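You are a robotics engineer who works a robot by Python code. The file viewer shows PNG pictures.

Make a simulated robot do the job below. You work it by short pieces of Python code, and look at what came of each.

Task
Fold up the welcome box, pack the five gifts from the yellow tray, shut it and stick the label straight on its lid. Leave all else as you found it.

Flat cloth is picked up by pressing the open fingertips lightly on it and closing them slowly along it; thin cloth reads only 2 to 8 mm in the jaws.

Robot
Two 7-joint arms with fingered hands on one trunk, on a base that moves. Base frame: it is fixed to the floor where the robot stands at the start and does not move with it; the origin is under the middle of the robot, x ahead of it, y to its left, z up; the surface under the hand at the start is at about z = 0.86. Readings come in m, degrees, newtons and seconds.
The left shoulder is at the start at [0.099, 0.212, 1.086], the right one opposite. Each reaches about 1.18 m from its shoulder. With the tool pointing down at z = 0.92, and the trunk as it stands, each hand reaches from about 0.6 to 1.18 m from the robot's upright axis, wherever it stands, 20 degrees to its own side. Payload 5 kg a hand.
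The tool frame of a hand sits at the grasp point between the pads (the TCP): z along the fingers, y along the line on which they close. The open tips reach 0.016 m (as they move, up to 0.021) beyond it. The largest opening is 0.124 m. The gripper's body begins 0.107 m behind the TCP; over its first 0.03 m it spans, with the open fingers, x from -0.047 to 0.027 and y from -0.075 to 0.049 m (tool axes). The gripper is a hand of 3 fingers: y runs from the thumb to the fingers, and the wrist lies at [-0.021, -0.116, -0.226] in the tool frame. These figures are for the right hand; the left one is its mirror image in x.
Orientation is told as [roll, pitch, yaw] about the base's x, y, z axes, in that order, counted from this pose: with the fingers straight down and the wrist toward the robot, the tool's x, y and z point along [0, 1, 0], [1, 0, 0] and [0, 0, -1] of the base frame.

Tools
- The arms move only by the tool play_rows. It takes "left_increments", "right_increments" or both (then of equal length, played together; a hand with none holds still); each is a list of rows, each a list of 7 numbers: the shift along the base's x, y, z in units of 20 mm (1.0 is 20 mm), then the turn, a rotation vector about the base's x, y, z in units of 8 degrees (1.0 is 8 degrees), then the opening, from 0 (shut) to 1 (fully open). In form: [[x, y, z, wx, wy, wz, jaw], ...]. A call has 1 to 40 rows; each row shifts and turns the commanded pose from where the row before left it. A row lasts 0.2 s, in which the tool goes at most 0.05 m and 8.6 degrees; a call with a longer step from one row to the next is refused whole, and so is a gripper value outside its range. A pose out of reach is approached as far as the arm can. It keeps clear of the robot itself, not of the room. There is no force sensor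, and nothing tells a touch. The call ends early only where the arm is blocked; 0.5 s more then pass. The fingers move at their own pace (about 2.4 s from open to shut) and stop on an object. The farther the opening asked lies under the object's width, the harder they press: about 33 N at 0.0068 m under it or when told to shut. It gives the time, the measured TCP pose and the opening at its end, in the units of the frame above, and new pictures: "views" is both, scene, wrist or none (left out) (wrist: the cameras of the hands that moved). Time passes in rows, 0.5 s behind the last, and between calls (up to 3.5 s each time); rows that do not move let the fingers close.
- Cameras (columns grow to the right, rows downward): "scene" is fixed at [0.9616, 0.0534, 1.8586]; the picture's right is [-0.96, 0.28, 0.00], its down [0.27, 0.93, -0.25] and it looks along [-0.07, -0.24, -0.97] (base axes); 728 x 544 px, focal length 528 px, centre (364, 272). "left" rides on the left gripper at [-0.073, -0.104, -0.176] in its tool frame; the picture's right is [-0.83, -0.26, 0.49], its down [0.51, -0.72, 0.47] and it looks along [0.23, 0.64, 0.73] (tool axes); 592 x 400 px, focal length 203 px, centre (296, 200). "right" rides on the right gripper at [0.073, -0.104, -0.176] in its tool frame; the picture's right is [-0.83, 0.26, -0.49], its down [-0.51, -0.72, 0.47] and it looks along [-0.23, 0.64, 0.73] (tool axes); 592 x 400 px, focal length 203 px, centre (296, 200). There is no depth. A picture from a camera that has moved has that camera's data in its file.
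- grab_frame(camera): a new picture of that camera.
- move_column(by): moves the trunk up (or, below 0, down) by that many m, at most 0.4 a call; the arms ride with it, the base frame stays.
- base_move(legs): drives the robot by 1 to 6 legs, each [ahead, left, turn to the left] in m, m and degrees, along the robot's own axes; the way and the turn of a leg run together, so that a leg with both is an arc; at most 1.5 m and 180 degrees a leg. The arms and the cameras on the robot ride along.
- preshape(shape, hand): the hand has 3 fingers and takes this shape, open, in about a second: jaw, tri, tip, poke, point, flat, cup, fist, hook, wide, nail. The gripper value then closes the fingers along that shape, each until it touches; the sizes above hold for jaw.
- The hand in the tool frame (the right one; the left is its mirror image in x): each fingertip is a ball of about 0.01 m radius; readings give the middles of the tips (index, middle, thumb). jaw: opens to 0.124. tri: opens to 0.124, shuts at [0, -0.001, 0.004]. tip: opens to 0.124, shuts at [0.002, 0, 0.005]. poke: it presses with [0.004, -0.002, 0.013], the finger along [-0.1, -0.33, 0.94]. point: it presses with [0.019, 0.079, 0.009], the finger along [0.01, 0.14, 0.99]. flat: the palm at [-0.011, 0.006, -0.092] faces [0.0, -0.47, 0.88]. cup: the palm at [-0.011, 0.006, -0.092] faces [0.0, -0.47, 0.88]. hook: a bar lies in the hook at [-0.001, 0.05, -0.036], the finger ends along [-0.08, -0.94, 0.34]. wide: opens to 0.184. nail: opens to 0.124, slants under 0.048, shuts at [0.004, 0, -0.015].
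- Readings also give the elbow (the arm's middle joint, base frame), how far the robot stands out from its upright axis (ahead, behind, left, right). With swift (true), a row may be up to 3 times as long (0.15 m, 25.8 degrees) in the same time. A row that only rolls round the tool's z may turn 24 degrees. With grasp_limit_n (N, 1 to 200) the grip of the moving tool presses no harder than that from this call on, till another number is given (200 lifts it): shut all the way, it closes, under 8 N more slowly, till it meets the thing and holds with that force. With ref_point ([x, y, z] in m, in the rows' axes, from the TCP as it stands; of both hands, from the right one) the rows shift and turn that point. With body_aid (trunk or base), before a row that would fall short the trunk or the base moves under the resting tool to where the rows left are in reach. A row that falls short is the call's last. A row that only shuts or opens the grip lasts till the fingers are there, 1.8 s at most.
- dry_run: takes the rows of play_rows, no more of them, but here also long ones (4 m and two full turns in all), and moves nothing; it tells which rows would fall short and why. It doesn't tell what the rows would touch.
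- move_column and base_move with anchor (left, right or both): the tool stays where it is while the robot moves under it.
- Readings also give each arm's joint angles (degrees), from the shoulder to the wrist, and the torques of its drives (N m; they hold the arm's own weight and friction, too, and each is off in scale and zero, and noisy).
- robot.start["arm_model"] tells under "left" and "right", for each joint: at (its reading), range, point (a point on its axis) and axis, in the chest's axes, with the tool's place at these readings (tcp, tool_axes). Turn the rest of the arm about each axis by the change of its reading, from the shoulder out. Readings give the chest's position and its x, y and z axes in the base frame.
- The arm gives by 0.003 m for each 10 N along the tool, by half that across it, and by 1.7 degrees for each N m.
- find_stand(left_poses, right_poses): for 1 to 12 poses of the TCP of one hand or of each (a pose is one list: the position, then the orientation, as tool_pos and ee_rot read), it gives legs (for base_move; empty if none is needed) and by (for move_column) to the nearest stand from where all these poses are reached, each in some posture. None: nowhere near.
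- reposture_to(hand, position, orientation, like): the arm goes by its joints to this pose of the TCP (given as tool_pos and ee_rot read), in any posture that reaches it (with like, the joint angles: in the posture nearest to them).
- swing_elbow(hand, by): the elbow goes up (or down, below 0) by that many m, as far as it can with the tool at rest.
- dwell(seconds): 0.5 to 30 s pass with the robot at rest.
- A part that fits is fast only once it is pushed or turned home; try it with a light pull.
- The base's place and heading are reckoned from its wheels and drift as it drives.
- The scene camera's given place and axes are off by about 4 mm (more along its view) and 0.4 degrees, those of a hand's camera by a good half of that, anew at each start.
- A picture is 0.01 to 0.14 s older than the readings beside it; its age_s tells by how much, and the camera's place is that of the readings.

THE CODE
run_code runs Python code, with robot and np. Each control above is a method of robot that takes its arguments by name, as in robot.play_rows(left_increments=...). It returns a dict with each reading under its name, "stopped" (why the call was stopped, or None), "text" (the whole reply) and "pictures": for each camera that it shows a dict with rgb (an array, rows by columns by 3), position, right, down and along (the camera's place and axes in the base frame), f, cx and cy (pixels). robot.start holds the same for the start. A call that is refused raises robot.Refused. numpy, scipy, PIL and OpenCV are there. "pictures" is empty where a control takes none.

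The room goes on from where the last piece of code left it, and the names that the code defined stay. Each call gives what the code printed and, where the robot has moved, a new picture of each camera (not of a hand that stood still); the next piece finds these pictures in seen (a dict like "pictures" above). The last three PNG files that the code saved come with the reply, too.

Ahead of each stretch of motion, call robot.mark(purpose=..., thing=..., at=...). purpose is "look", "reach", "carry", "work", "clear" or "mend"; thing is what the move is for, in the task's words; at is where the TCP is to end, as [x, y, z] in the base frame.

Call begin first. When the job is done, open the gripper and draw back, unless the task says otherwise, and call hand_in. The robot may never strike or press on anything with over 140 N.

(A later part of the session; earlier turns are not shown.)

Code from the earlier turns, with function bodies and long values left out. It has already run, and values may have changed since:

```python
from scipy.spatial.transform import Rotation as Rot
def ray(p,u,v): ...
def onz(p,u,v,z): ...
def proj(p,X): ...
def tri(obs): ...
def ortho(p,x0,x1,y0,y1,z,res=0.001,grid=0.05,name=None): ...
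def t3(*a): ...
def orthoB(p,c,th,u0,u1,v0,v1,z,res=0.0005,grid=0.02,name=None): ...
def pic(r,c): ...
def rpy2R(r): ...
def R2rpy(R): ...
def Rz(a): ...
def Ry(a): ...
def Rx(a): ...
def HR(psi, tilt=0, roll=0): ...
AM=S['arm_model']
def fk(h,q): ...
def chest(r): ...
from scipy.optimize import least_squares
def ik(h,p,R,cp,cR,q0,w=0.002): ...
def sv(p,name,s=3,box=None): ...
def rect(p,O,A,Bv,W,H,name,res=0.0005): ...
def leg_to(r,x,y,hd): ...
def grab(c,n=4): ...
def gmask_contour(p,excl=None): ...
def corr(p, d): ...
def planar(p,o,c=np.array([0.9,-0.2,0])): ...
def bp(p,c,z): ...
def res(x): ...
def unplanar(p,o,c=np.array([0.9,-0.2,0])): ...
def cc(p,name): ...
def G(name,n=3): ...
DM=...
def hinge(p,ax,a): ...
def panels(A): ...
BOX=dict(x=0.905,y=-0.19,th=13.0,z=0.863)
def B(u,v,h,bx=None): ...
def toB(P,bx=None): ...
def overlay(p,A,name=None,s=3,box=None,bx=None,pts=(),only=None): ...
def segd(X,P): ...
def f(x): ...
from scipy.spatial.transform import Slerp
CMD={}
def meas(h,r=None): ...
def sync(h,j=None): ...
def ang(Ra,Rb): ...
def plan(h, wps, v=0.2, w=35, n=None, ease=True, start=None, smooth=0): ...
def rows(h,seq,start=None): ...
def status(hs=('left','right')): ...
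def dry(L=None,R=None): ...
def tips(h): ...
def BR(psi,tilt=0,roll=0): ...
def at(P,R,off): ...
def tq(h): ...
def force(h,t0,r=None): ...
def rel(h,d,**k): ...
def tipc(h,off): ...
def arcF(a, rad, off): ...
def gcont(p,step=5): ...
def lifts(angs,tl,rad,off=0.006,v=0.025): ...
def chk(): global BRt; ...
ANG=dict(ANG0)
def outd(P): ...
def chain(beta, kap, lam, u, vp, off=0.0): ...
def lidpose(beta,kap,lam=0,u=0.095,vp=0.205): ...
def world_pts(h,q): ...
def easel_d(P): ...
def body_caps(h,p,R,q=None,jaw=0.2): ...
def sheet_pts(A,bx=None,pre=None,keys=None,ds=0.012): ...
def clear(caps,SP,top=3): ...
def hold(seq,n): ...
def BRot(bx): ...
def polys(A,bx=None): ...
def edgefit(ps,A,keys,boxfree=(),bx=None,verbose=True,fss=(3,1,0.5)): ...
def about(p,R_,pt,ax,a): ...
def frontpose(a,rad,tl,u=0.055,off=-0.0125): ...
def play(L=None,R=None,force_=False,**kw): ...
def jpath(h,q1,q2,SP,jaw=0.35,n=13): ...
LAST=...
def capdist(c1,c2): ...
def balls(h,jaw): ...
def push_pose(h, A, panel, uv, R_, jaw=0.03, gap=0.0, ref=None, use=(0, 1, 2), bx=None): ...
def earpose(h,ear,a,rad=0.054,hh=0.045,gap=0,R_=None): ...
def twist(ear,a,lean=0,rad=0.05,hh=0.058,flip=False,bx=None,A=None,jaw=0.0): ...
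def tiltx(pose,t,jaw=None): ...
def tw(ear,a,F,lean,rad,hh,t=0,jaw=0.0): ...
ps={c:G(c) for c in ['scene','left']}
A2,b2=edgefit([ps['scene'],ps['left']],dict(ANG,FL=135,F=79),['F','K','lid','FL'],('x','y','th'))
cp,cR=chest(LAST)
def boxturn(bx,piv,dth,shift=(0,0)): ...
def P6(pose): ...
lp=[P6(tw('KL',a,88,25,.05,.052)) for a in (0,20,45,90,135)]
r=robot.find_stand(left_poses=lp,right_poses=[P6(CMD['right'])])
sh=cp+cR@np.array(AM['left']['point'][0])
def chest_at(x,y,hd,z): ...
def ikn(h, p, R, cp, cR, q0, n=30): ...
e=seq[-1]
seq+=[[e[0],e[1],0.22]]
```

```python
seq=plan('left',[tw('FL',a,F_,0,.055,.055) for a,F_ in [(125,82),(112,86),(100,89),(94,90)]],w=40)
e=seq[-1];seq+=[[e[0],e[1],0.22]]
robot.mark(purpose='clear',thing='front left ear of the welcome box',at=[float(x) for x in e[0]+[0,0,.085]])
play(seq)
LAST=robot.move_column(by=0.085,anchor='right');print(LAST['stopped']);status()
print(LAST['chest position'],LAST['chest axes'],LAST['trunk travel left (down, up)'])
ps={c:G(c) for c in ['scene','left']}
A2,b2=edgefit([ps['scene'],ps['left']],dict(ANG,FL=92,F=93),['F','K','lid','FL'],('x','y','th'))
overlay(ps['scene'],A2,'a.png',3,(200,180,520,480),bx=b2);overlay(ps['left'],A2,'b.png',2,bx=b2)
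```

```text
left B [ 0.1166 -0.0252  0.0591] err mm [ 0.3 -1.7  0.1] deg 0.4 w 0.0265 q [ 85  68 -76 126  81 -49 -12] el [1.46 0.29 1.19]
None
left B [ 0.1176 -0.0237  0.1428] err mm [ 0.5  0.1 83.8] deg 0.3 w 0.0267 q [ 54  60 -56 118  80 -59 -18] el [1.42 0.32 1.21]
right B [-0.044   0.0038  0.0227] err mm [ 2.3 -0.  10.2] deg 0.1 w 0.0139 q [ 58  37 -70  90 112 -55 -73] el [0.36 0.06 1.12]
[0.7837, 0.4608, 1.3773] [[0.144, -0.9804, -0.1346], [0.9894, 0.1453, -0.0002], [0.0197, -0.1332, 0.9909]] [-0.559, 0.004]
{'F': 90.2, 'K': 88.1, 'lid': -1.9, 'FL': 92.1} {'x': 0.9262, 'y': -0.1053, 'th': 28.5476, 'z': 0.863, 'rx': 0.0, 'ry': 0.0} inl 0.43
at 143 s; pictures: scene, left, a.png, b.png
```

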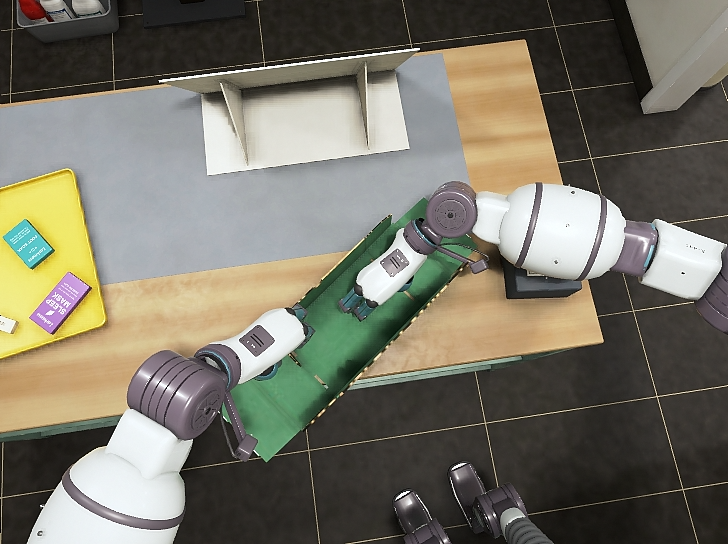

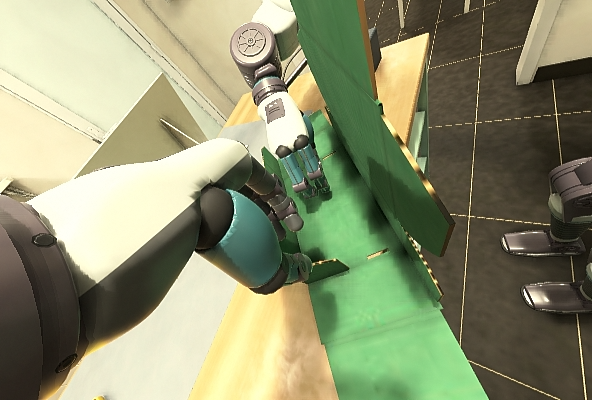

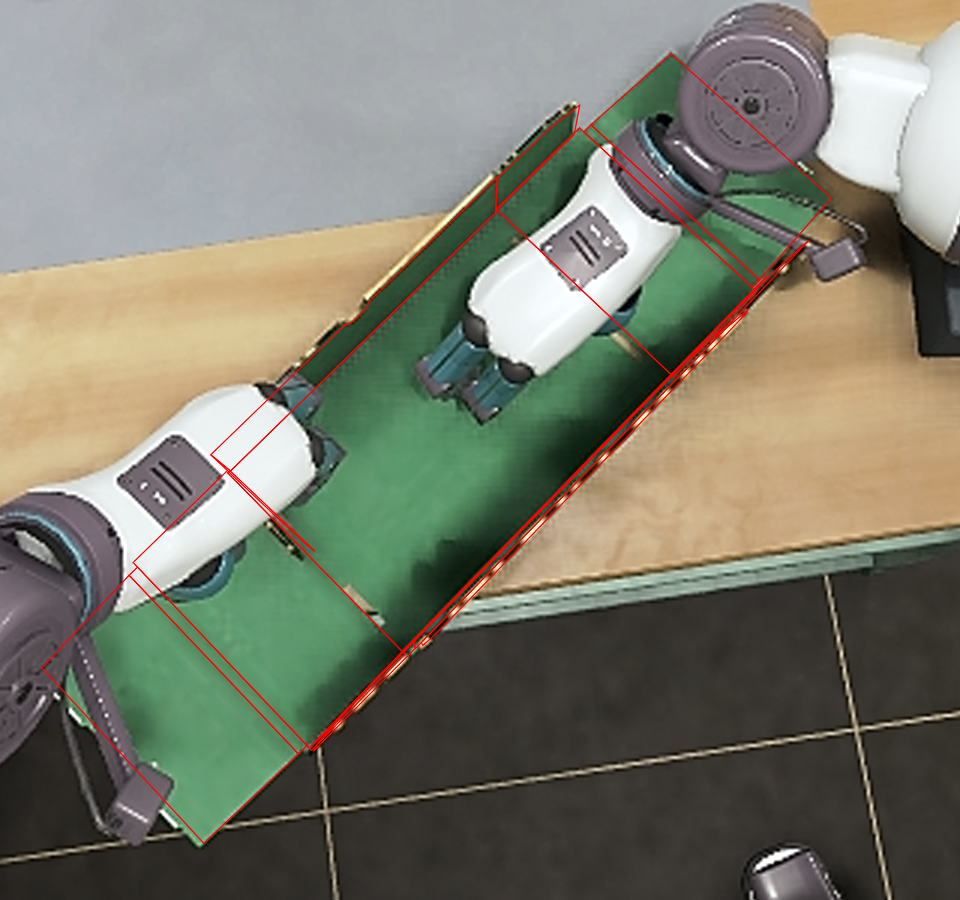

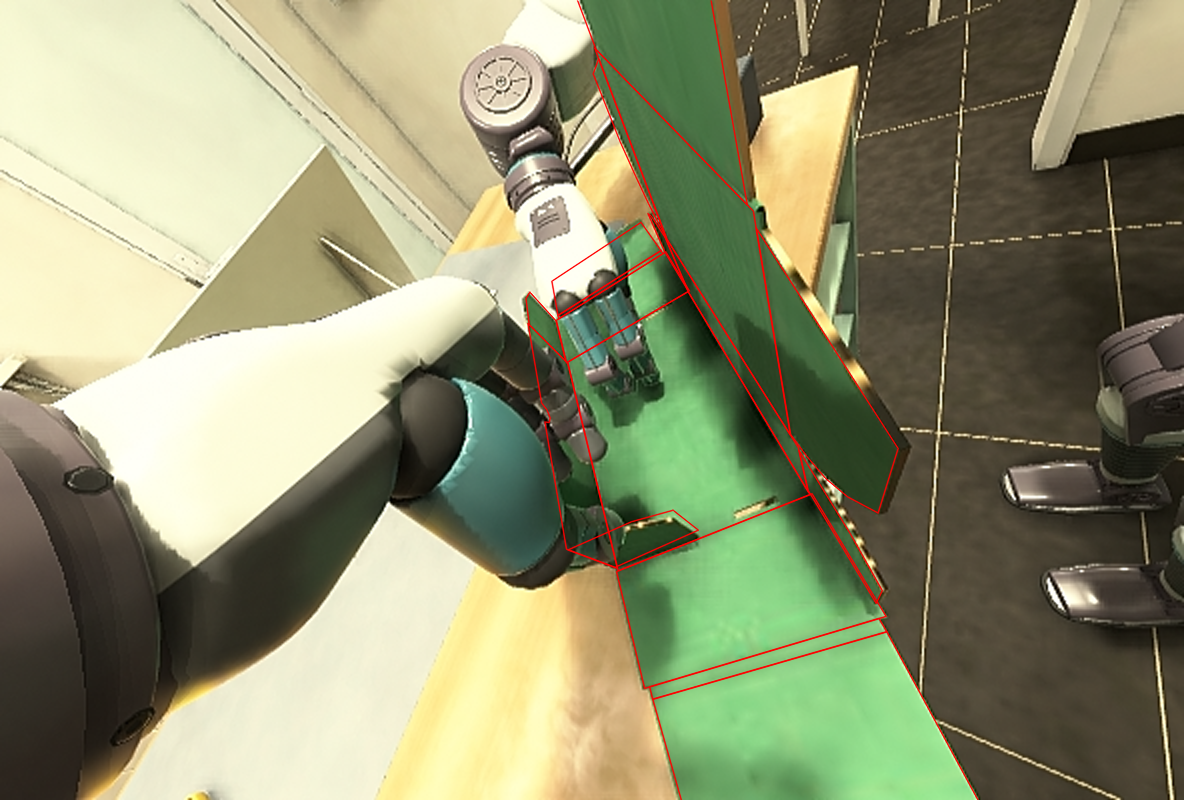

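```python
sync('left');ANG.update(FL=85,F=92,K=87,lid=-1)
BOX.update(x=0.9280,y=-0.1040,th=28.6)
cp,cR=chest(LAST);pr,Rr=meas('right');cr=body_caps('right',pr,Rr,np.array(LAST['right_joint angles']),0.1)
def chk(h,seq,A,keys=None,other=None,step=1,q=None,top=2,bx=None):
    cp,cR=chest(LAST);q=np.array(LAST[h+'_joint angles'] if q is None else q,float);SP=sheet_pts(A,keys=keys,bx=bx)
    oh='right' if h=='left' else 'left'
    co=other or body_caps(oh,*meas(oh),np.array(LAST[oh+'_joint angles']),CMD[oh][2])
    for i,(p,R_,j) in enumerate(seq):
        q,e=ikn(h,p,R_,cp,cR,q)
        if i%step==0 or i==len(seq)-1:
            c=body_caps(h,p,R_,q,j)
            low=min(min(a[2],b_[2])-r_ for a,b_,r_ in c.values())-0.86
            print(i,toB(p).round(3),q.round().astype(int),round(e,4),clear(c,SP,top),capdist(c,co),'low',round(low,3),'eas',round(min(easel_d((a+b_)/2)-r_ for a,b_,r_ in c.values()),2))
    return q
g=tw('KL',0,87,30,.051,.05,jaw=.3)
pre=(g[0]-g[1][:,2]*0.05+Rz(BOX['th'])@[.01,0,0],g[1],.3)
mid=(B(.19,0.0,.135),Slerp([0,1],Rot.from_matrix([CMD['left'][1],g[1]]))(.45).as_matrix(),.3)
seq=plan('left',[mid,pre,g+(0.08,)],w=38,smooth=1)
q=chk('left',seq,ANG,keys=['K','lid','T','WL','FL','F','KL'])
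print(dry(seq))
```

```text
0 [ 0.123 -0.022  0.142] [ 54  61 -56 118  80 -58 -17] 0.0 [(0.088, 'hand', 'T'), (0.088, 'hand', 'WL')] (0.106, 'idx1', 'hand') low 0.167 eas 0.39
1 [ 0.132 -0.019  0.141] [ 52  63 -55 120  79 -55 -12] 0.0 [(0.084, 'thumb1', 'WL'), (0.088, 'hand', 'WL')] (0.114, 'idx1', 'hand') low 0.165 eas 0.4
2 [ 0.144 -0.015  0.14 ] [ 49  66 -54 122  77 -51  -5] 0.0 [(0.076, 'thumb1', 'WL'), (0.088, 'hand', 'WL')] (0.126, 'idx1', 'hand') low 0.162 eas 0.41
3 [ 0.157 -0.011  0.139] [ 46  69 -53 124  73 -46   4] 0.0 [(0.07, 'thumb1', 'WL'), (0.086, 'hand', 'WL')] (0.14, 'idx1', 'hand') low 0.16 eas 0.42
4 [ 0.17  -0.007  0.137] [ 43  72 -52 126  69 -42  13] 0.0 [(0.065, 'thumb1', 'WL'), (0.084, 'hand', 'WL')] (0.154, 'idx1', 'hand') low 0.157 eas 0.43
5 [ 0.181 -0.002  0.135] [ 40  75 -51 128  64 -39  23] 0.0 [(0.062, 'thumb1', 'WL'), (0.081, 'hand', 'WL')] (0.169, 'idx1', 'hand') low 0.154 eas 0.44
6 [0.19  0.007 0.132] [ 36  77 -50 130  56 -36  36] 0.0 [(0.056, 'thumb1', 'WL'), (0.076, 'hand', 'WL')] (0.179, 'idx1', 'hand') low 0.15 eas 0.46
7 [0.194 0.018 0.127] [ 31  79 -48 132  46 -35  50] 0.0 [(0.047, 'thumb1', 'WL'), (0.067, 'hand', 'WL')] (0.187, 'idx1', 'hand') low 0.144 eas 0.47
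8 [0.196 0.031 0.121] [ 25  80 -45 135  35 -36  65] 0.0 [(0.039, 'thumb1', 'WL'), (0.058, 'hand', 'WL')] (0.193, 'idx1', 'hand') low 0.138 eas 0.49
9 [0.199 0.043 0.116] [ 20  80 -43 137  25 -39  79] 0.0 [(0.034, 'thumb1', 'WL'), (0.051, 'hand', 'WL')] (0.198, 'idx1', 'idx1') low 0.132 eas 0.5
10 [0.201 0.056 0.11 ] [ 16  80 -41 140  16 -42  91] 0.0 [(0.034, 'thumb1', 'WL'), (0.046, 'hand', 'WL')] (0.204, 'idx1', 'idx1') low 0.126 eas 0.52
11 [0.204 0.068 0.104] [ 11  79 -40 142  10 -47 102] 0.0 [(0.038, 'thumb1', 'WL'), (0.043, 'hand', 'WL')] (0.211, 'idx1', 'idx1') low 0.121 eas 0.53
12 [0.205 0.079 0.097] [  8  77 -40 143   4 -52 110] 0.0 [(0.042, 'hand', 'WL'), (0.043, 'thumb1', 'WL')] (0.217, 'idx1', 'idx1') low 0.113 eas 0.55
13 [0.2   0.084 0.088] [  7  75 -40 143   2 -54 111] 0.0 [(0.037, 'hand', 'WL'), (0.045, 'thumb1', 'WL')] (0.213, 'idx1', 'idx1') low 0.103 eas 0.55
14 [0.191 0.084 0.077] [  7  73 -41 142   2 -55 110] 0.0 [(0.028, 'hand', 'WL'), (0.042, 'idx1', 'WL')] (0.202, 'idx1', 'idx1') low 0.091 eas 0.55
15 [0.182 0.083 0.066] [  8  70 -42 141   1 -56 109] 0.0 [(0.02, 'hand', 'WL'), (0.038, 'idx1', 'WL')] (0.191, 'idx1', 'idx1') low 0.08 eas 0.55
16 [0.176 0.083 0.058] [  8  68 -43 140   0 -56 108] 0.0 [(0.016, 'hand', 'WL'), (0.035, 'idx1', 'WL')] (0.183, 'idx1', 'idx1') low 0.072 eas 0.54
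17 [0.172 0.083 0.053] [  8  68 -43 140   0 -56 107] 0.0 [(0.014, 'hand', 'WL'), (0.033, 'thumb1', 'KL')] (0.179, 'idx1', 'idx1') low 0.068 eas 0.54
every row is in reach
left fingertips at the last pose, as now bent (base frame): [[1.042, 0.026, 0.919], [1.061, 0.036, 0.907], [1.026, 0.071, 0.913]]
at 143 s; pictures: scene
```

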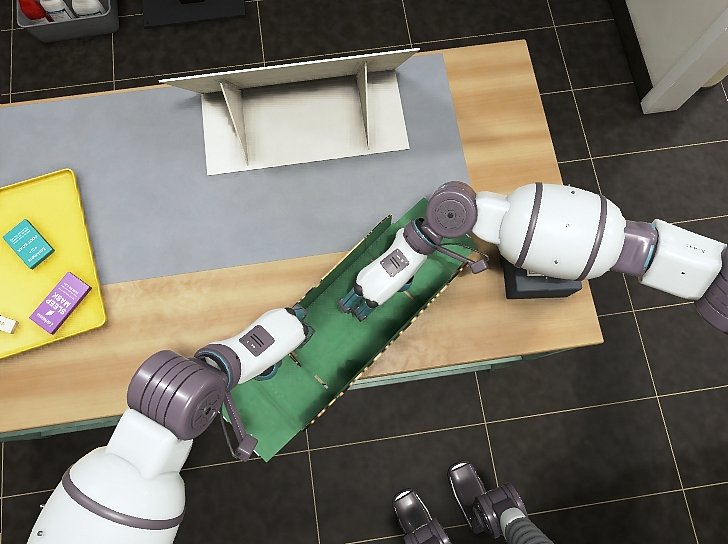

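```python
robot.mark(purpose='reach',thing='back left ear of the welcome box',at=[float(x) for x in g[0]])
play(seq)
ps={c:G(c) for c in ['scene','left']}
A2,b2=edgefit([ps['scene'],ps['left']],ANG,['F','K','lid','FL'],('x','y','th'))
overlay(ps['scene'],A2,'a.png',3,(200,180,520,480),bx=b2);overlay(ps['left'],A2,'b.png',2,bx=b2,pts=tips('left'))
```

```text
left B [0.1724 0.0821 0.054 ] err mm [ 0.3 -0.7  0.7] deg 0.5 w 0.0372 q [  9  68 -44 140  -1 -56 108] el [1.43 0.5  1.17]
{'F': 90.2, 'K': 85.6, 'lid': -0.4, 'FL': 85.5} {'x': 0.9285, 'y': -0.1043, 'th': 28.4467, 'z': 0.863, 'rx': 0.0, 'ry': 0.0} inl 0.4
at 147 s; pictures: scene, left, a.png, b.png
```

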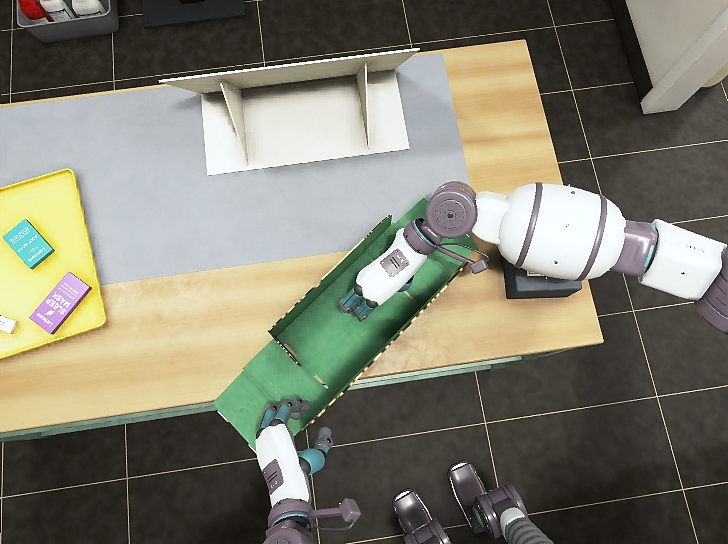

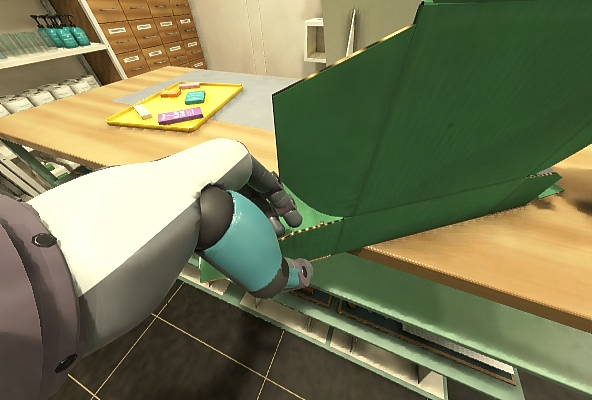

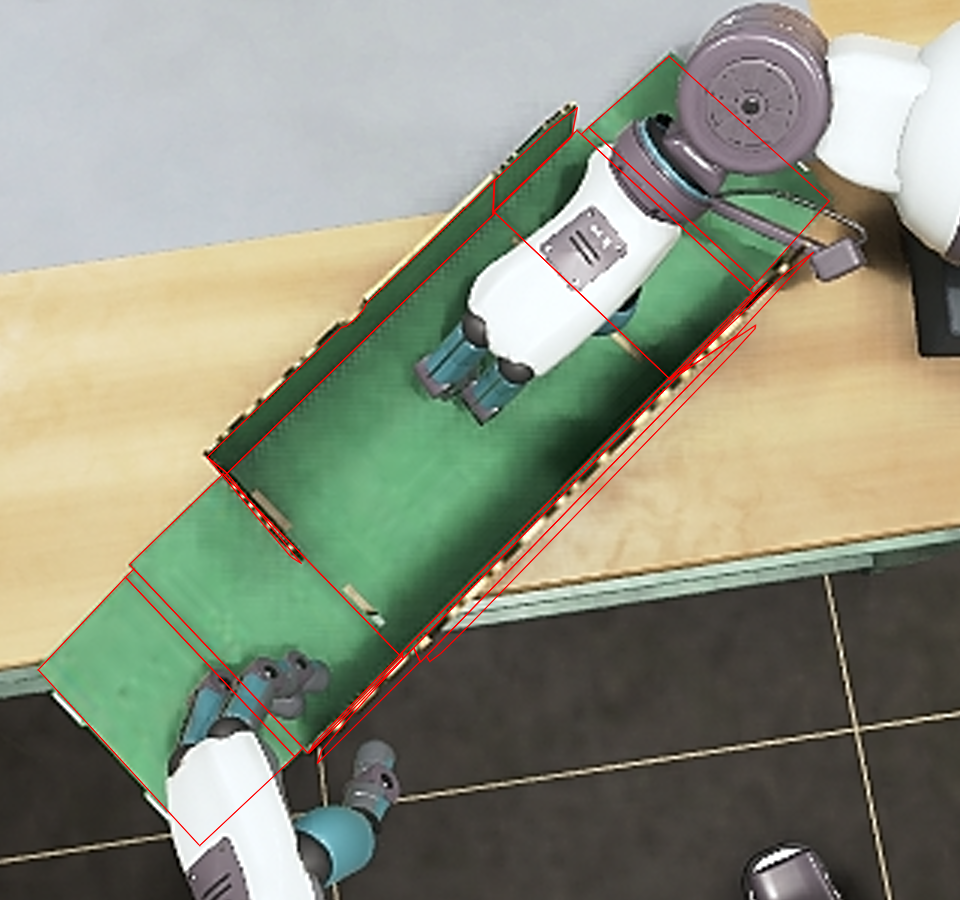

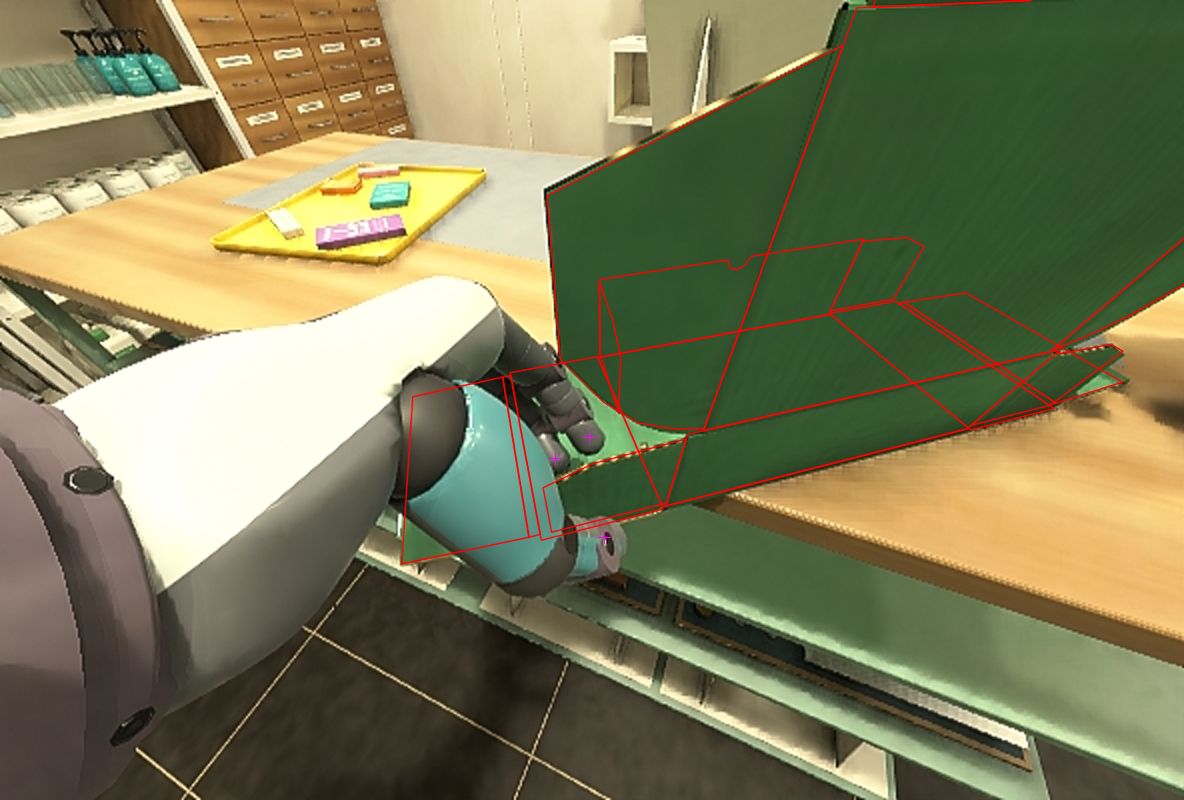

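```python
BOX.update(x=0.9284,y=-0.1042,th=28.5);ANG.update(F=90.5,K=86,lid=0)
g0=[CMD['left'][0],CMD['left'][1],0.0]
seq=plan('left',[tw('KL',a,87.5,30,.051,.05) for a in list(range(10,131,10))+[136]],w=34,start=g0)
q=chk('left',seq,dict(ANG,K=87.5),keys=['K','lid','T','WL','FL','F'],step=2)
print(dry([g0]+seq))
```

```text
0 [0.172 0.082 0.053] [ 10  68 -45 139   1 -54 107] 0.0 [(0.013, 'hand', 'WL'), (0.03, 'idx1', 'WL')] (0.181, 'idx1', 'idx1') low 0.067 eas 0.55
2 [0.171 0.071 0.054] [ 16  72 -47 135  11 -42  96] 0.0 [(0.019, 'hand', 'WL'), (0.027, 'thumb1', 'WL')] (0.172, 'idx1', 'idx1') low 0.068 eas 0.53
4 [0.168 0.059 0.054] [ 26  74 -54 130  29 -32  75] 0.0 [(0.027, 'thumb1', 'WL'), (0.028, 'hand', 'WL')] (0.16, 'idx1', 'idx1') low 0.068 eas 0.51
6 [0.162 0.049 0.055] [ 37  74 -62 125  57 -27  44] 0.0 [(0.03, 'thumb1', 'WL'), (0.034, 'idx1', 'FL')] (0.147, 'idx1', 'idx1') low 0.069 eas 0.5
8 [0.153 0.04  0.055] [ 43  70 -63 119  83 -32  12] 0.0 [(0.017, 'mid1', 'FL'), (0.025, 'idx1', 'FL')] (0.132, 'idx1', 'idx1') low 0.069 eas 0.48
10 [0.143 0.034 0.055] [ 45  65 -62 113  97 -42  -8] 0.0 [(0.004, 'mid1', 'FL'), (0.023, 'idx1', 'FL')] (0.117, 'idx1', 'idx1') low 0.07 eas 0.46
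12 [0.132 0.03  0.056] [ 48  60 -62 107 103 -54 -21] 0.0 [(0.01, 'mid1', 'FL'), (0.027, 'hand', 'FL')] (0.102, 'idx1', 'idx1') low 0.07 eas 0.44
14 [0.12  0.028 0.056] [ 52  55 -63 101 106 -65 -31] 0.0 [(0.021, 'thumb1', 'FL'), (0.027, 'mid1', 'FL')] (0.086, 'mid1', 'idx1') low 0.069 eas 0.4
16 [0.108 0.029 0.056] [ 56  49 -65  97 107 -74 -40] 0.0 [(0.015, 'thumb1', 'FL'), (0.041, 'idx1', 'lid')] (0.067, 'mid1', 'idx1') low 0.069 eas 0.35
18 [0.097 0.033 0.055] [ 59  44 -67  93 107 -83 -47] 0.0 [(0.018, 'thumb1', 'FL'), (0.03, 'idx1', 'lid')] (0.05, 'hand', 'hand') low 0.068 eas 0.32
20 [0.087 0.039 0.055] [ 61  39 -70  90 106 -91 -54] 0.0 [(0.017, 'idx1', 'lid'), (0.019, 'idx1', 'K')] (0.034, 'hand', 'hand') low 0.068 eas 0.29
22 [0.082 0.043 0.055] [ 63  37 -71  89 106 -95 -57] 0.0 [(0.01, 'idx1', 'lid'), (0.012, 'idx1', 'K')] (0.028, 'hand', 'idx1') low 0.067 eas 0.28
every row is in reach
left fingertips at the last pose, as now bent (base frame): [[0.956, -0.01, 0.918], [0.95, -0.03, 0.907], [1.008, -0.035, 0.918]]
at 147 s; pictures: scene
```

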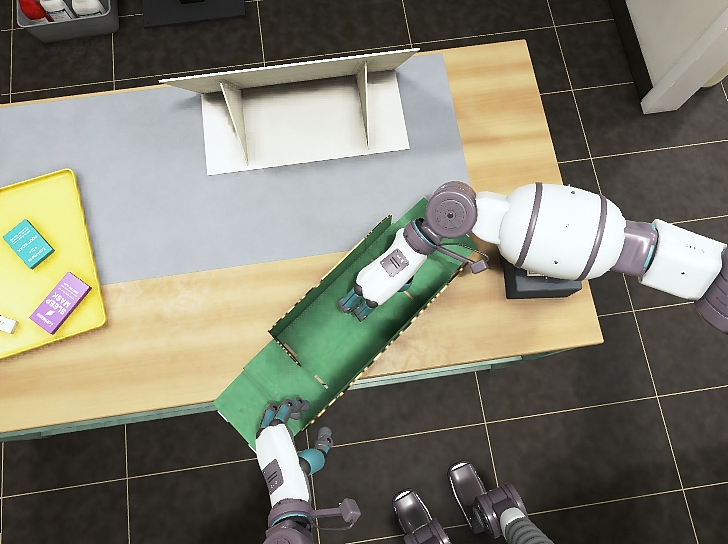

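```python
robot.mark(purpose='work',thing='back left ear of the welcome box',at=[float(x) for x in seq[-1][0]])
t0=tq('left')
s1=plan('left',[tw('KL',a,87.5,30,.051,.05) for a in list(range(10,101,10))],w=34,start=g0)
play([g0,g0]+s1,grasp_limit_n=28)
ps={c:G(c) for c in ['scene','left']}
A2,b2=edgefit([ps['scene'],ps['left']],dict(ANG,KL=98),['F','K','lid','FL','KL'],('x','y','th'))
overlay(ps['scene'],A2,'a.png',3,(200,180,520,480),bx=b2);overlay(ps['left'],A2,'b.png',2,bx=b2,pts=tips('left'))
```

```text
left B [0.1104 0.0263 0.058 ] err mm [-0.2 -2.5  2.3] deg 0.2 w 0.0 q [ 58  52 -68  98 109 -70 -38] el [1.38 0.26 1.18]
{'F': 90.3, 'K': 88.5, 'lid': -1.2, 'FL': 87.2, 'KL': 104.1} {'x': 0.9285, 'y': -0.1052, 'th': 28.0139, 'z': 0.863, 'rx': 0.0, 'ry': 0.0} inl 0.41
at 153 s; pictures: scene, left, a.png, b.png
```

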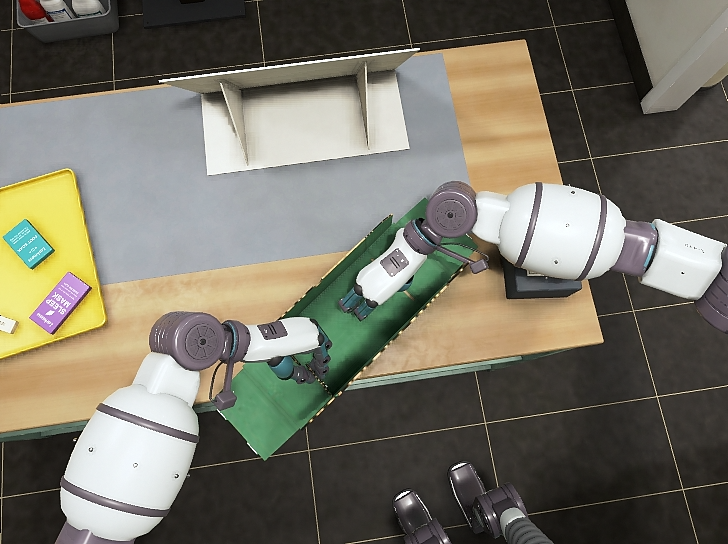

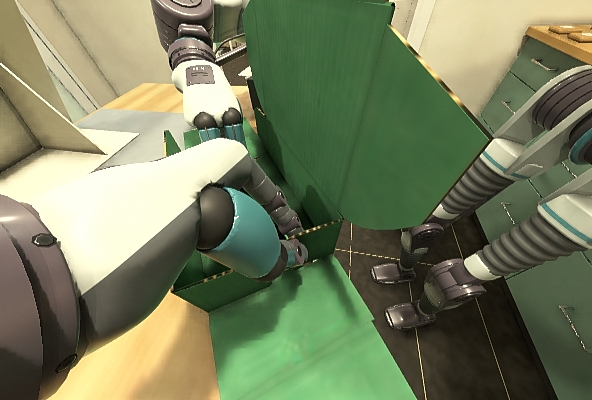

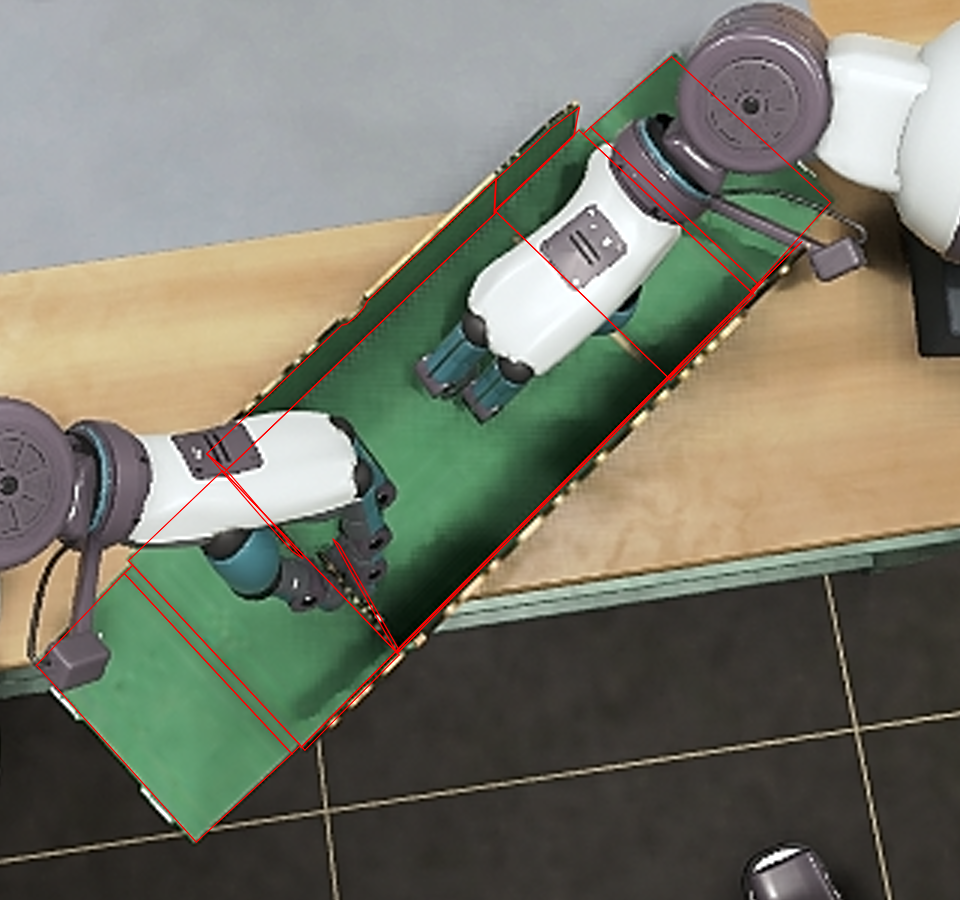

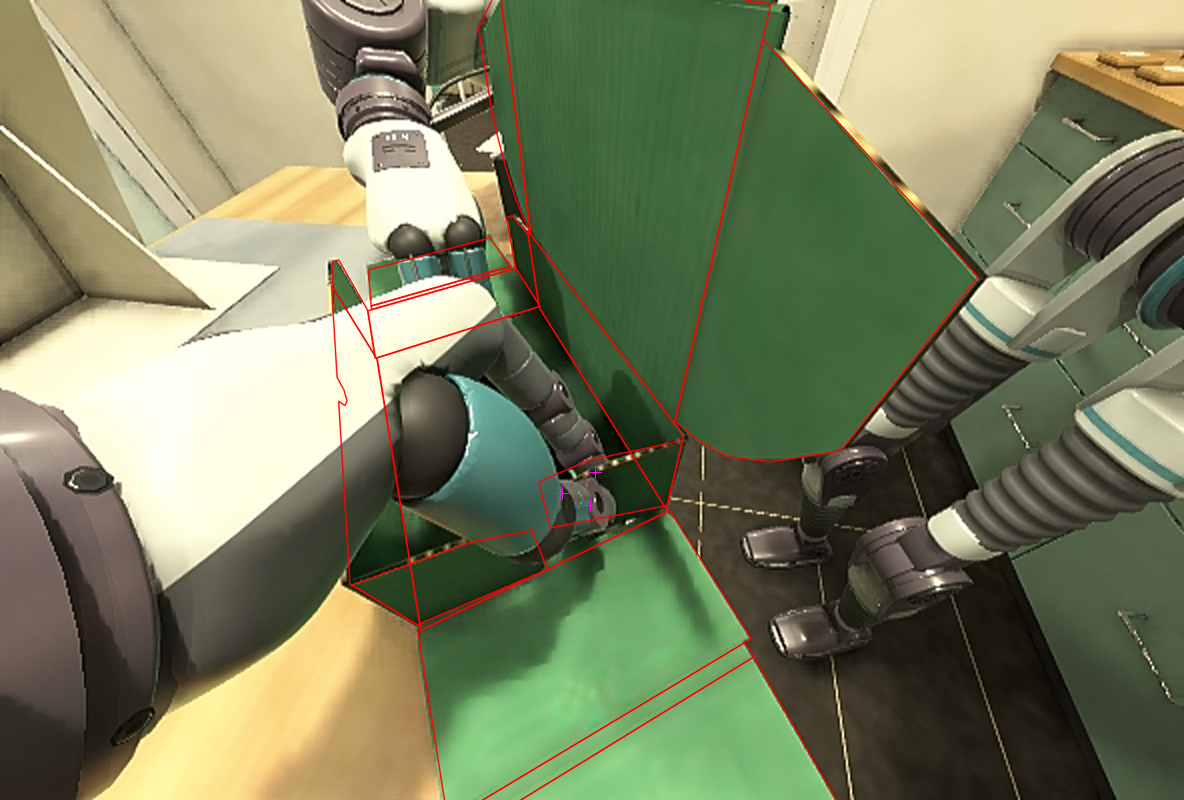

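```python
s2=plan('left',[tw('KL',a,87.5,30,.051,.05) for a in (110,120,130,137)],w=34)
s2+=[s2[-1]]
s3=plan('left',[tw('KL',a,87.5,30,.051,.05) for a in (125,112,100,93)],w=40,start=s2[-1])
e=s3[-1];s3+=[[e[0],e[1],0.16]]
up=(e[0]-e[1][:,2]*0.035+[0,0,.025],e[1],0.16)
s4=plan('left',[up],v=.15,start=s3[-1])
robot.mark(purpose='work',thing='back left ear of the welcome box',at=[float(x) for x in s2[-1][0]])
play(s2)
robot.mark(purpose='clear',thing='back left ear of the welcome box',at=[float(x) for x in up[0]])
play(s3+s4)
ps={c:G(c) for c in ['scene','left']}
A2,b2=edgefit([ps['scene'],ps['left']],dict(ANG,KL=88),['F','K','lid','FL','KL'],('x','y','th'))
overlay(ps['scene'],A2,'a.png',3,(200,180,520,480),bx=b2);overlay(ps['left'],A2,'b.png',2,bx=b2,pts=tips('left'))
```

```text
left B [0.0816 0.0421 0.0572] err mm [ 0.6 -1.5  2.2] deg 0.5 w 0.0 q [ 65  38 -74  89 107 -93 -58] el [1.31 0.17 1.17]
left B [0.1164 0.0109 0.1139] err mm [-0.4 -1.2  2.1] deg 0.4 w 0.0228 q [ 60  55 -65 102 110 -68 -30] el [1.4  0.28 1.2 ]
{'F': 90.9, 'K': 86.6, 'lid': 0.0, 'FL': 86.7, 'KL': 86.0} {'x': 0.9284, 'y': -0.1063, 'th': 27.8873, 'z': 0.863, 'rx': 0.0, 'ry': 0.0} inl 0.47
at 159 s; pictures: scene, left, a.png, b.png
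```

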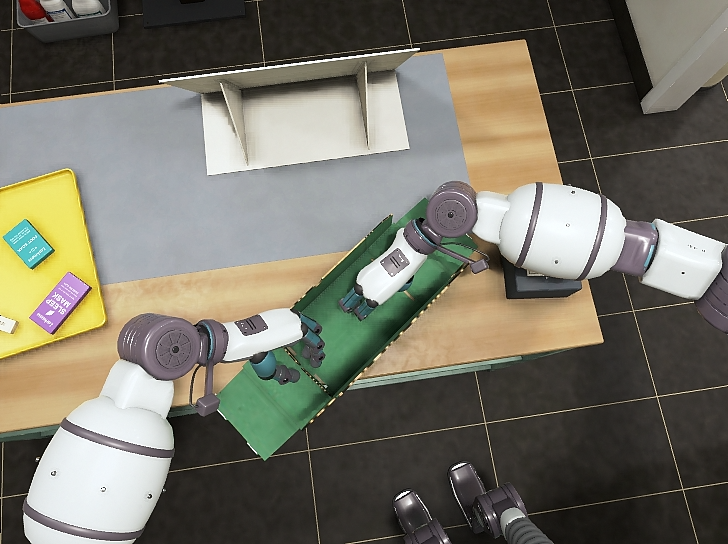

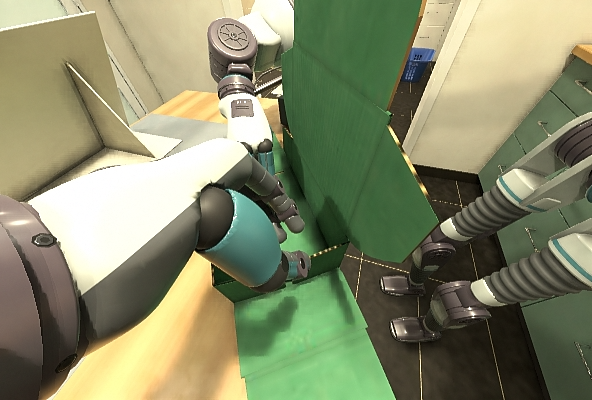

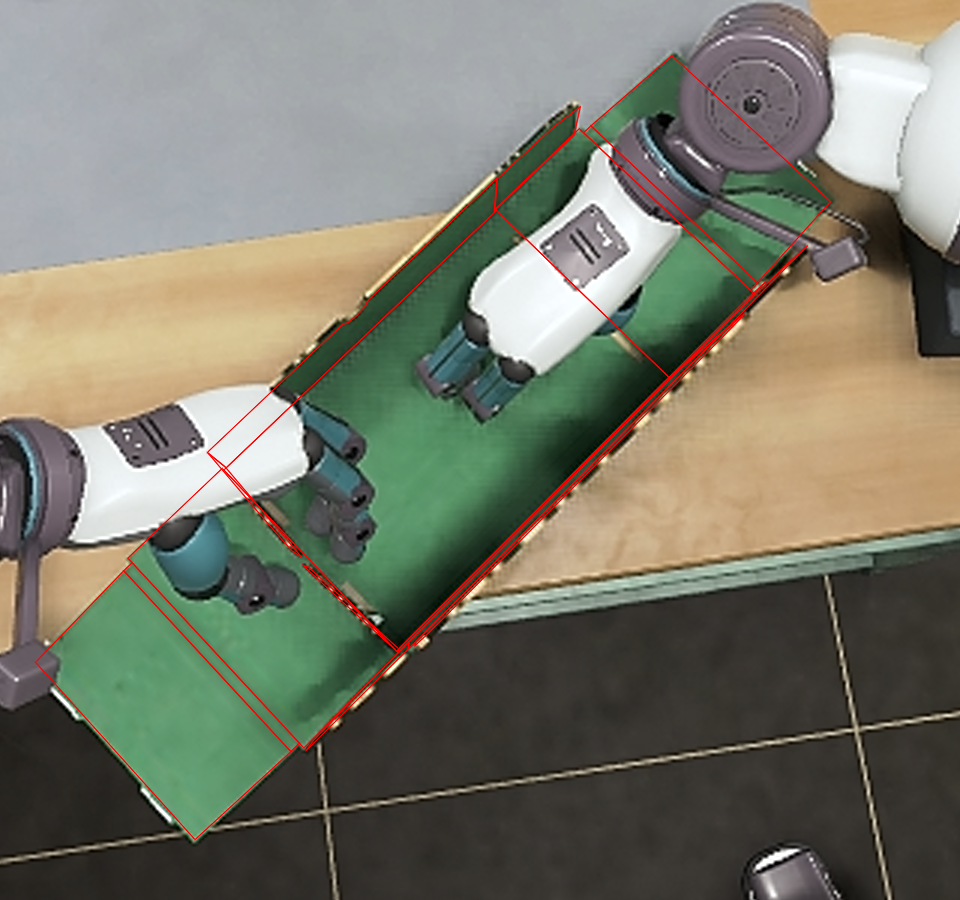

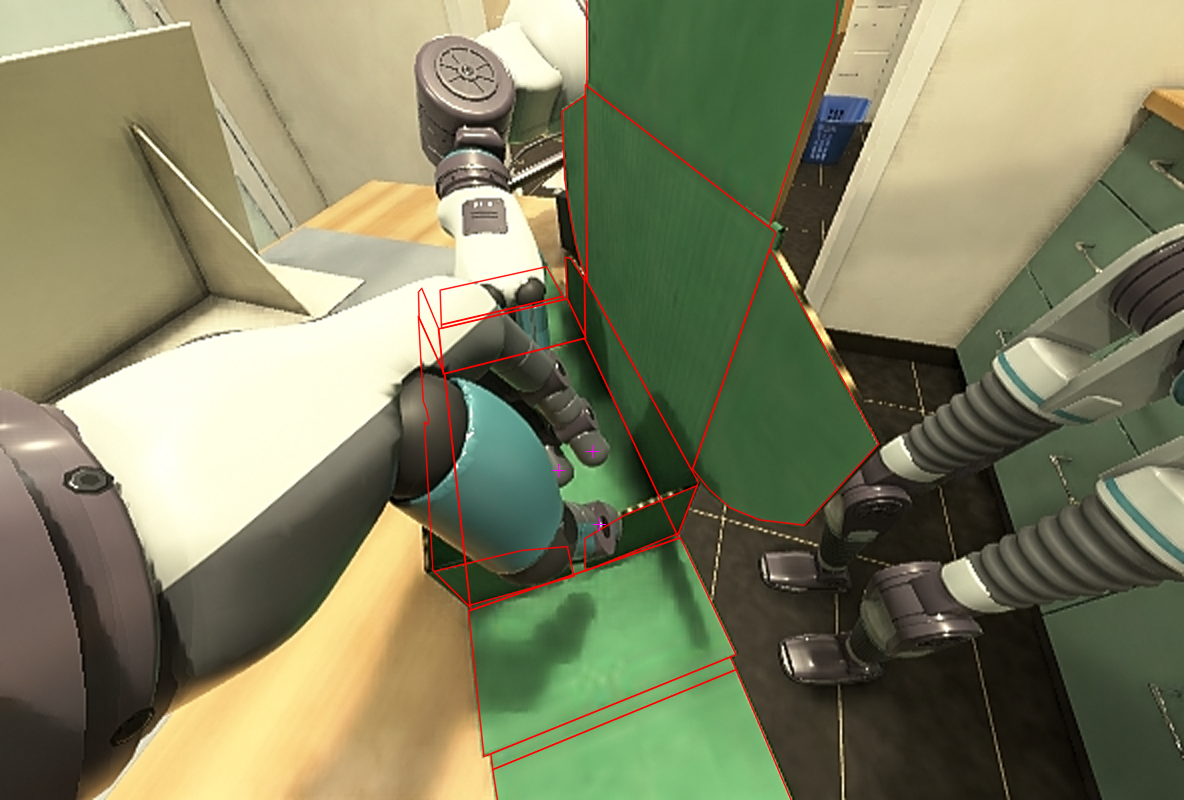

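```python
BOX.update(x=0.9284,y=-0.1060,th=27.95);ANG.update(F=90.9,K=86.6,lid=0,FL=86.7,KL=86)
def fing(h,jaw): 
    bl=balls(h,jaw);return (bl[0][0]+bl[1][0])/2
def sw(n,a1,phi,rho,tilt,jaw,v=0.0,dpsi=0,gap=0,bx=None,split=.5,h=None):
    bx=bx or BOX;s=1 if n=='L' else -1;h=h or('left' if n=='L' else 'right')
    A=dict(ANG,**{n+'1':a1,n+'2':phi*split,n+'3':phi*(1-split)});T=panels(A)[n+'3'][0]
    P=B(*(T@np.array([s*(DM['a']+DM['ho']+DM['st']+rho),v,-0.003-.0095-gap,1]))[:3],bx=bx)
    R_=HR(bx['th']+(180 if s>0 else 0)+dpsi,tilt)
    return P-R_@fing(h,jaw),R_,jaw
cp,cR=chest(LAST)
for dpsi in (0,15,30):
 for tilt in (60,70,80):
  p,R_,j=sw('L',0,0,.055,tilt,.1,.005,dpsi,gap=.006)
  q=np.array(LAST['left_joint angles'])
  for pp,RR,_ in plan('left',[(p,R_,j)]): q,e=ikn('left',pp,RR,cp,cR,q)
  print(dpsi,tilt,q.round(),round(e,4))
```

```text
0 60 [   5.   54.  -26.   80.  164.  -70. -124.] 0.0
0 70 [   6.   46.  -21.   73.  164.  -80. -124.] 0.0
0 80 [   7.   38.  -17.   66.  164.  -90. -123.] 0.0
15 60 [  -8.   48.  -12.   89.  164.  -56. -127.] 0.0
15 70 [  -6.   41.   -9.   82.  164.  -67. -128.] 0.0
15 80 [  -3.   34.   -6.   75.  164.  -78. -128.] 0.0
30 60 [ -17.   36.    1.   97.  157.  -44. -125.] 0.0
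30 70 [ -14.   32.    1.   91.  162.  -56. -131.] 0.0
30 80 [ -10.   26.    3.   83.  164.  -67. -134.] 0.0
at 159 s; pictures: none, as the robot has not moved
```

```python
vv=0.008
st=sw('L',0,0,.055,75,.1,vv,gap=.03)
Rs=st[1];Rm=Slerp([0,1],Rot.from_matrix([CMD['left'][1],Rs]))
uu=Rz(BOX['th'])@np.array([1.,0,0])
app=plan('left',[(B(.20,.012,.115),Rm(.3).as_matrix(),.1),(B(.31,.012,.06),Rm(.7).as_matrix(),.1),(st[0]+uu*.055+[0,0,.01],Rm(.97).as_matrix(),.1),st],v=.2,w=38,smooth=2)
lift=plan('left',[sw('L',a,0,.055,75-15*a/90,.1+.3*a/90,vv) for a in range(0,81,10)]+[sw('L',88,0,.055,60,.4,vv)],v=.1,start=app[-1])
q=chk('left',app,ANG,keys=['K','lid','T','WL','FL','KL','L1','L3'],step=2)
q=chk('left',lift,ANG,keys=['K','lid','T','WL','FL','KL'],step=2,q=q)
print(dry(app+lift))
def tabled(h,seq):
    o=[]
    for p,R_,j in seq:
        c=body_caps(h,p,R_,None,j);c.update({'t%d'%i:(p+R_@b,p+R_@b,r) for i,(b,r) in enumerate(balls(h,j))})
        m=min((np.hypot(max(outd(x),0),max(x[2]-0.86,0))-r,k) for k,(a,b,r) in c.items() for x in (a,(a+b)/2,b));o.append((round(m[0],3),m[1]))
    return min(o)
print(tabled('left',app+lift))
```

```text
0 [0.129 0.014 0.112] [ 58  57 -64 102 111 -67 -33] 0.0 [(0.062, 'mid1', 'FL'), (0.067, 'idx1', 'lid')] (0.103, 'mid1', 'hand') low 0.127 eas 0.39
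2 [0.168 0.013 0.113] [ 49  65 -58 105 121 -58 -48] 0.0 [(0.065, 'mid1', 'FL'), (0.068, 'idx1', 'WL')] (0.153, 'mid1', 'hand') low 0.126 eas 0.44
4 [0.218 0.012 0.104] [ 35  71 -50 104 140 -52 -73] 0.0 [(0.07, 'idx1', 'WL'), (0.092, 'hand', 'WL')] (0.21, 'mid1', 'idx1') low 0.108 eas 0.48
6 [0.269 0.012 0.08 ] [  19   73  -41   98  161  -56 -100] 0.0 [(0.077, 'thumb1', 'L3'), (0.102, 'idx1', 'WL')] (0.265, 'mid1', 'idx1') low 0.073 eas 0.53
8 [0.307 0.012 0.04 ] [   3   62  -23   88  164  -69 -112] 0.0 [(0.065, 'thumb1', 'L3'), (0.08, 'mid1', 'L3')] (0.31, 'mid1', 'idx1') low 0.018 eas 0.58
10 [ 0.315  0.012 -0.021] [   4   48  -18   72  164  -84 -121] 0.0 [(0.045, 'mid1', 'L3'), (0.046, 'idx1', 'L3')] (0.332, 'idx1', 'idx1') low -0.097 eas 0.62
12 [ 0.287  0.012 -0.052] [   7   42  -19   65  163  -88 -125] 0.0 [(0.017, 'mid1', 'L3'), (0.018, 'idx1', 'L3')] (0.315, 'idx1', 'idx1') low -0.151 eas 0.62
13 [ 0.272  0.012 -0.056] [   8   40  -20   65  163  -88 -125] 0.0 [(0.006, 'mid1', 'L3'), (0.007, 'idx1', 'L3')] (0.301, 'idx1', 'idx1') low -0.157 eas 0.62
0 [ 0.272  0.012 -0.052] [   7   41  -20   66  163  -87 -125] 0.0 [(0.16, 'idx1', 'KL'), (0.16, 'mid1', 'FL')] (0.3, 'idx1', 'idx1') low -0.152 eas 0.61
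2 [ 0.272  0.012 -0.018] [   5   43  -17   73  164  -83 -123] 0.0 [(0.159, 'idx1', 'KL'), (0.159, 'mid1', 'FL')] (0.293, 'idx1', 'idx1') low -0.117 eas 0.6
4 [0.27  0.011 0.02 ] [   2   47  -15   81  164  -77 -120] 0.0 [(0.136, 'idx1', 'WL'), (0.149, 'mid1', 'WL')] (0.285, 'idx1', 'idx1') low -0.066 eas 0.58
6 [0.255 0.011 0.055] [   0   50  -14   88  164  -71 -118] 0.0 [(0.106, 'idx1', 'WL'), (0.122, 'mid1', 'WL')] (0.269, 'idx1', 'idx1') low -0.018 eas 0.56
8 [0.23  0.012 0.084] [   0   52  -14   95  163  -64 -115] 0.0 [(0.078, 'idx1', 'WL'), (0.098, 'mid1', 'WL')] (0.248, 'idx1', 'idx1') low 0.024 eas 0.54
10 [0.197 0.011 0.105] [   2   54  -16  100  160  -57 -112] 0.0 [(0.059, 'idx1', 'WL'), (0.083, 'mid1', 'WL')] (0.221, 'idx1', 'idx1') low 0.056 eas 0.51
12 [0.165 0.011 0.113] [   5   54  -19  103  157  -51 -109] 0.0 [(0.056, 'idx1', 'WL'), (0.064, 'hand', 'WL')] (0.189, 'idx1', 'hand') low 0.075 eas 0.49
13 [0.16  0.011 0.114] [   6   54  -20  103  157  -51 -108] 0.0 [(0.056, 'idx1', 'WL'), (0.061, 'hand', 'WL')] (0.184, 'mid1', 'hand') low 0.076 eas 0.48
every row is in reach
left fingertips at the last pose, as now bent (base frame): [[1.048, -0.021, 0.993], [1.059, -0.042, 0.993], [1.071, -0.018, 0.959]]
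(np.float64(0.035), 't1')
at 159 s; pictures: scene
```

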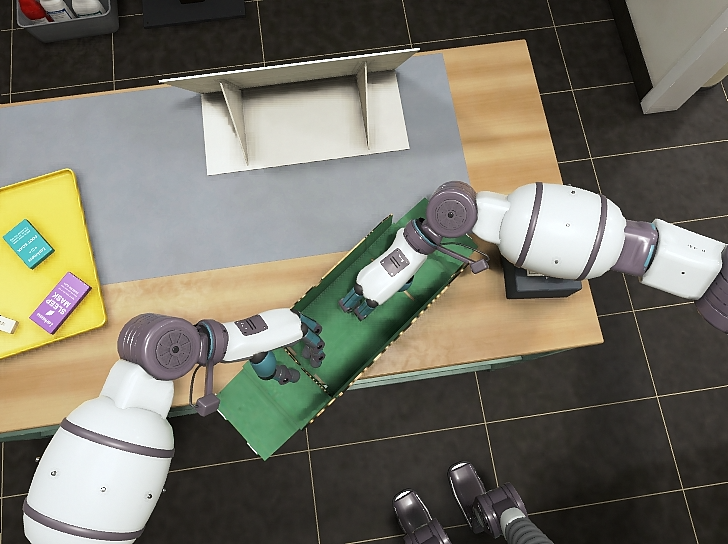

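```python
app=plan('left',[(B(.20,.012,.115),Rm(.3).as_matrix(),.1),(B(.318,.012,.06),Rm(.7).as_matrix(),.1),(st[0]+uu*.068+[0,0,.005],Rm(.97).as_matrix(),.1),st],v=.2,w=38,smooth=2)
robot.mark(purpose='reach',thing='left side panel of the welcome box',at=[float(x) for x in st[0]])
play(app)
pA=lambda a:sw('L',a,0,.055,75-15*a/90,.1+.3*a/90,vv)
lift=plan('left',[pA(a) for a in range(0,51,10)],v=.1)
robot.mark(purpose='work',thing='left side wall of the welcome box',at=[float(x) for x in pA(88)[0]])
play(lift)
ps={c:G(c) for c in ['scene','left']}
A2,b2=edgefit([ps['scene'],ps['left']],dict(ANG,L1=50),['F','K','L1','L2','L3'],('x','y','th'))
overlay(ps['scene'],A2,'a.png',3,(200,180,520,480),bx=b2);overlay(ps['left'],A2,'b.png',2,bx=b2,pts=tips('left'))
```

```text
left B [ 0.2702  0.0123 -0.0541] err mm [-1.9 -0.1  2.3] deg 0.3 w 0.0151 q [   5   30   -2   66  147  -92 -115] el [1.24 0.49 0.96]
left B [0.2363 0.0105 0.0803] err mm [-0.1 -1.2  1.9] deg 0.4 w 0.0354 q [ -2  34   6  94 140 -74 -98] el [1.26 0.54 0.98]
{'F': 90.4, 'K': 86.7, 'L1': 47.9, 'L2': 13.2, 'L3': 3.1} {'x': 0.9297, 'y': -0.1051, 'th': 28.0241, 'z': 0.863, 'rx': 0.0, 'ry': 0.0} inl 0.38
at 165 s; pictures: scene, left, a.png, b.png
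```

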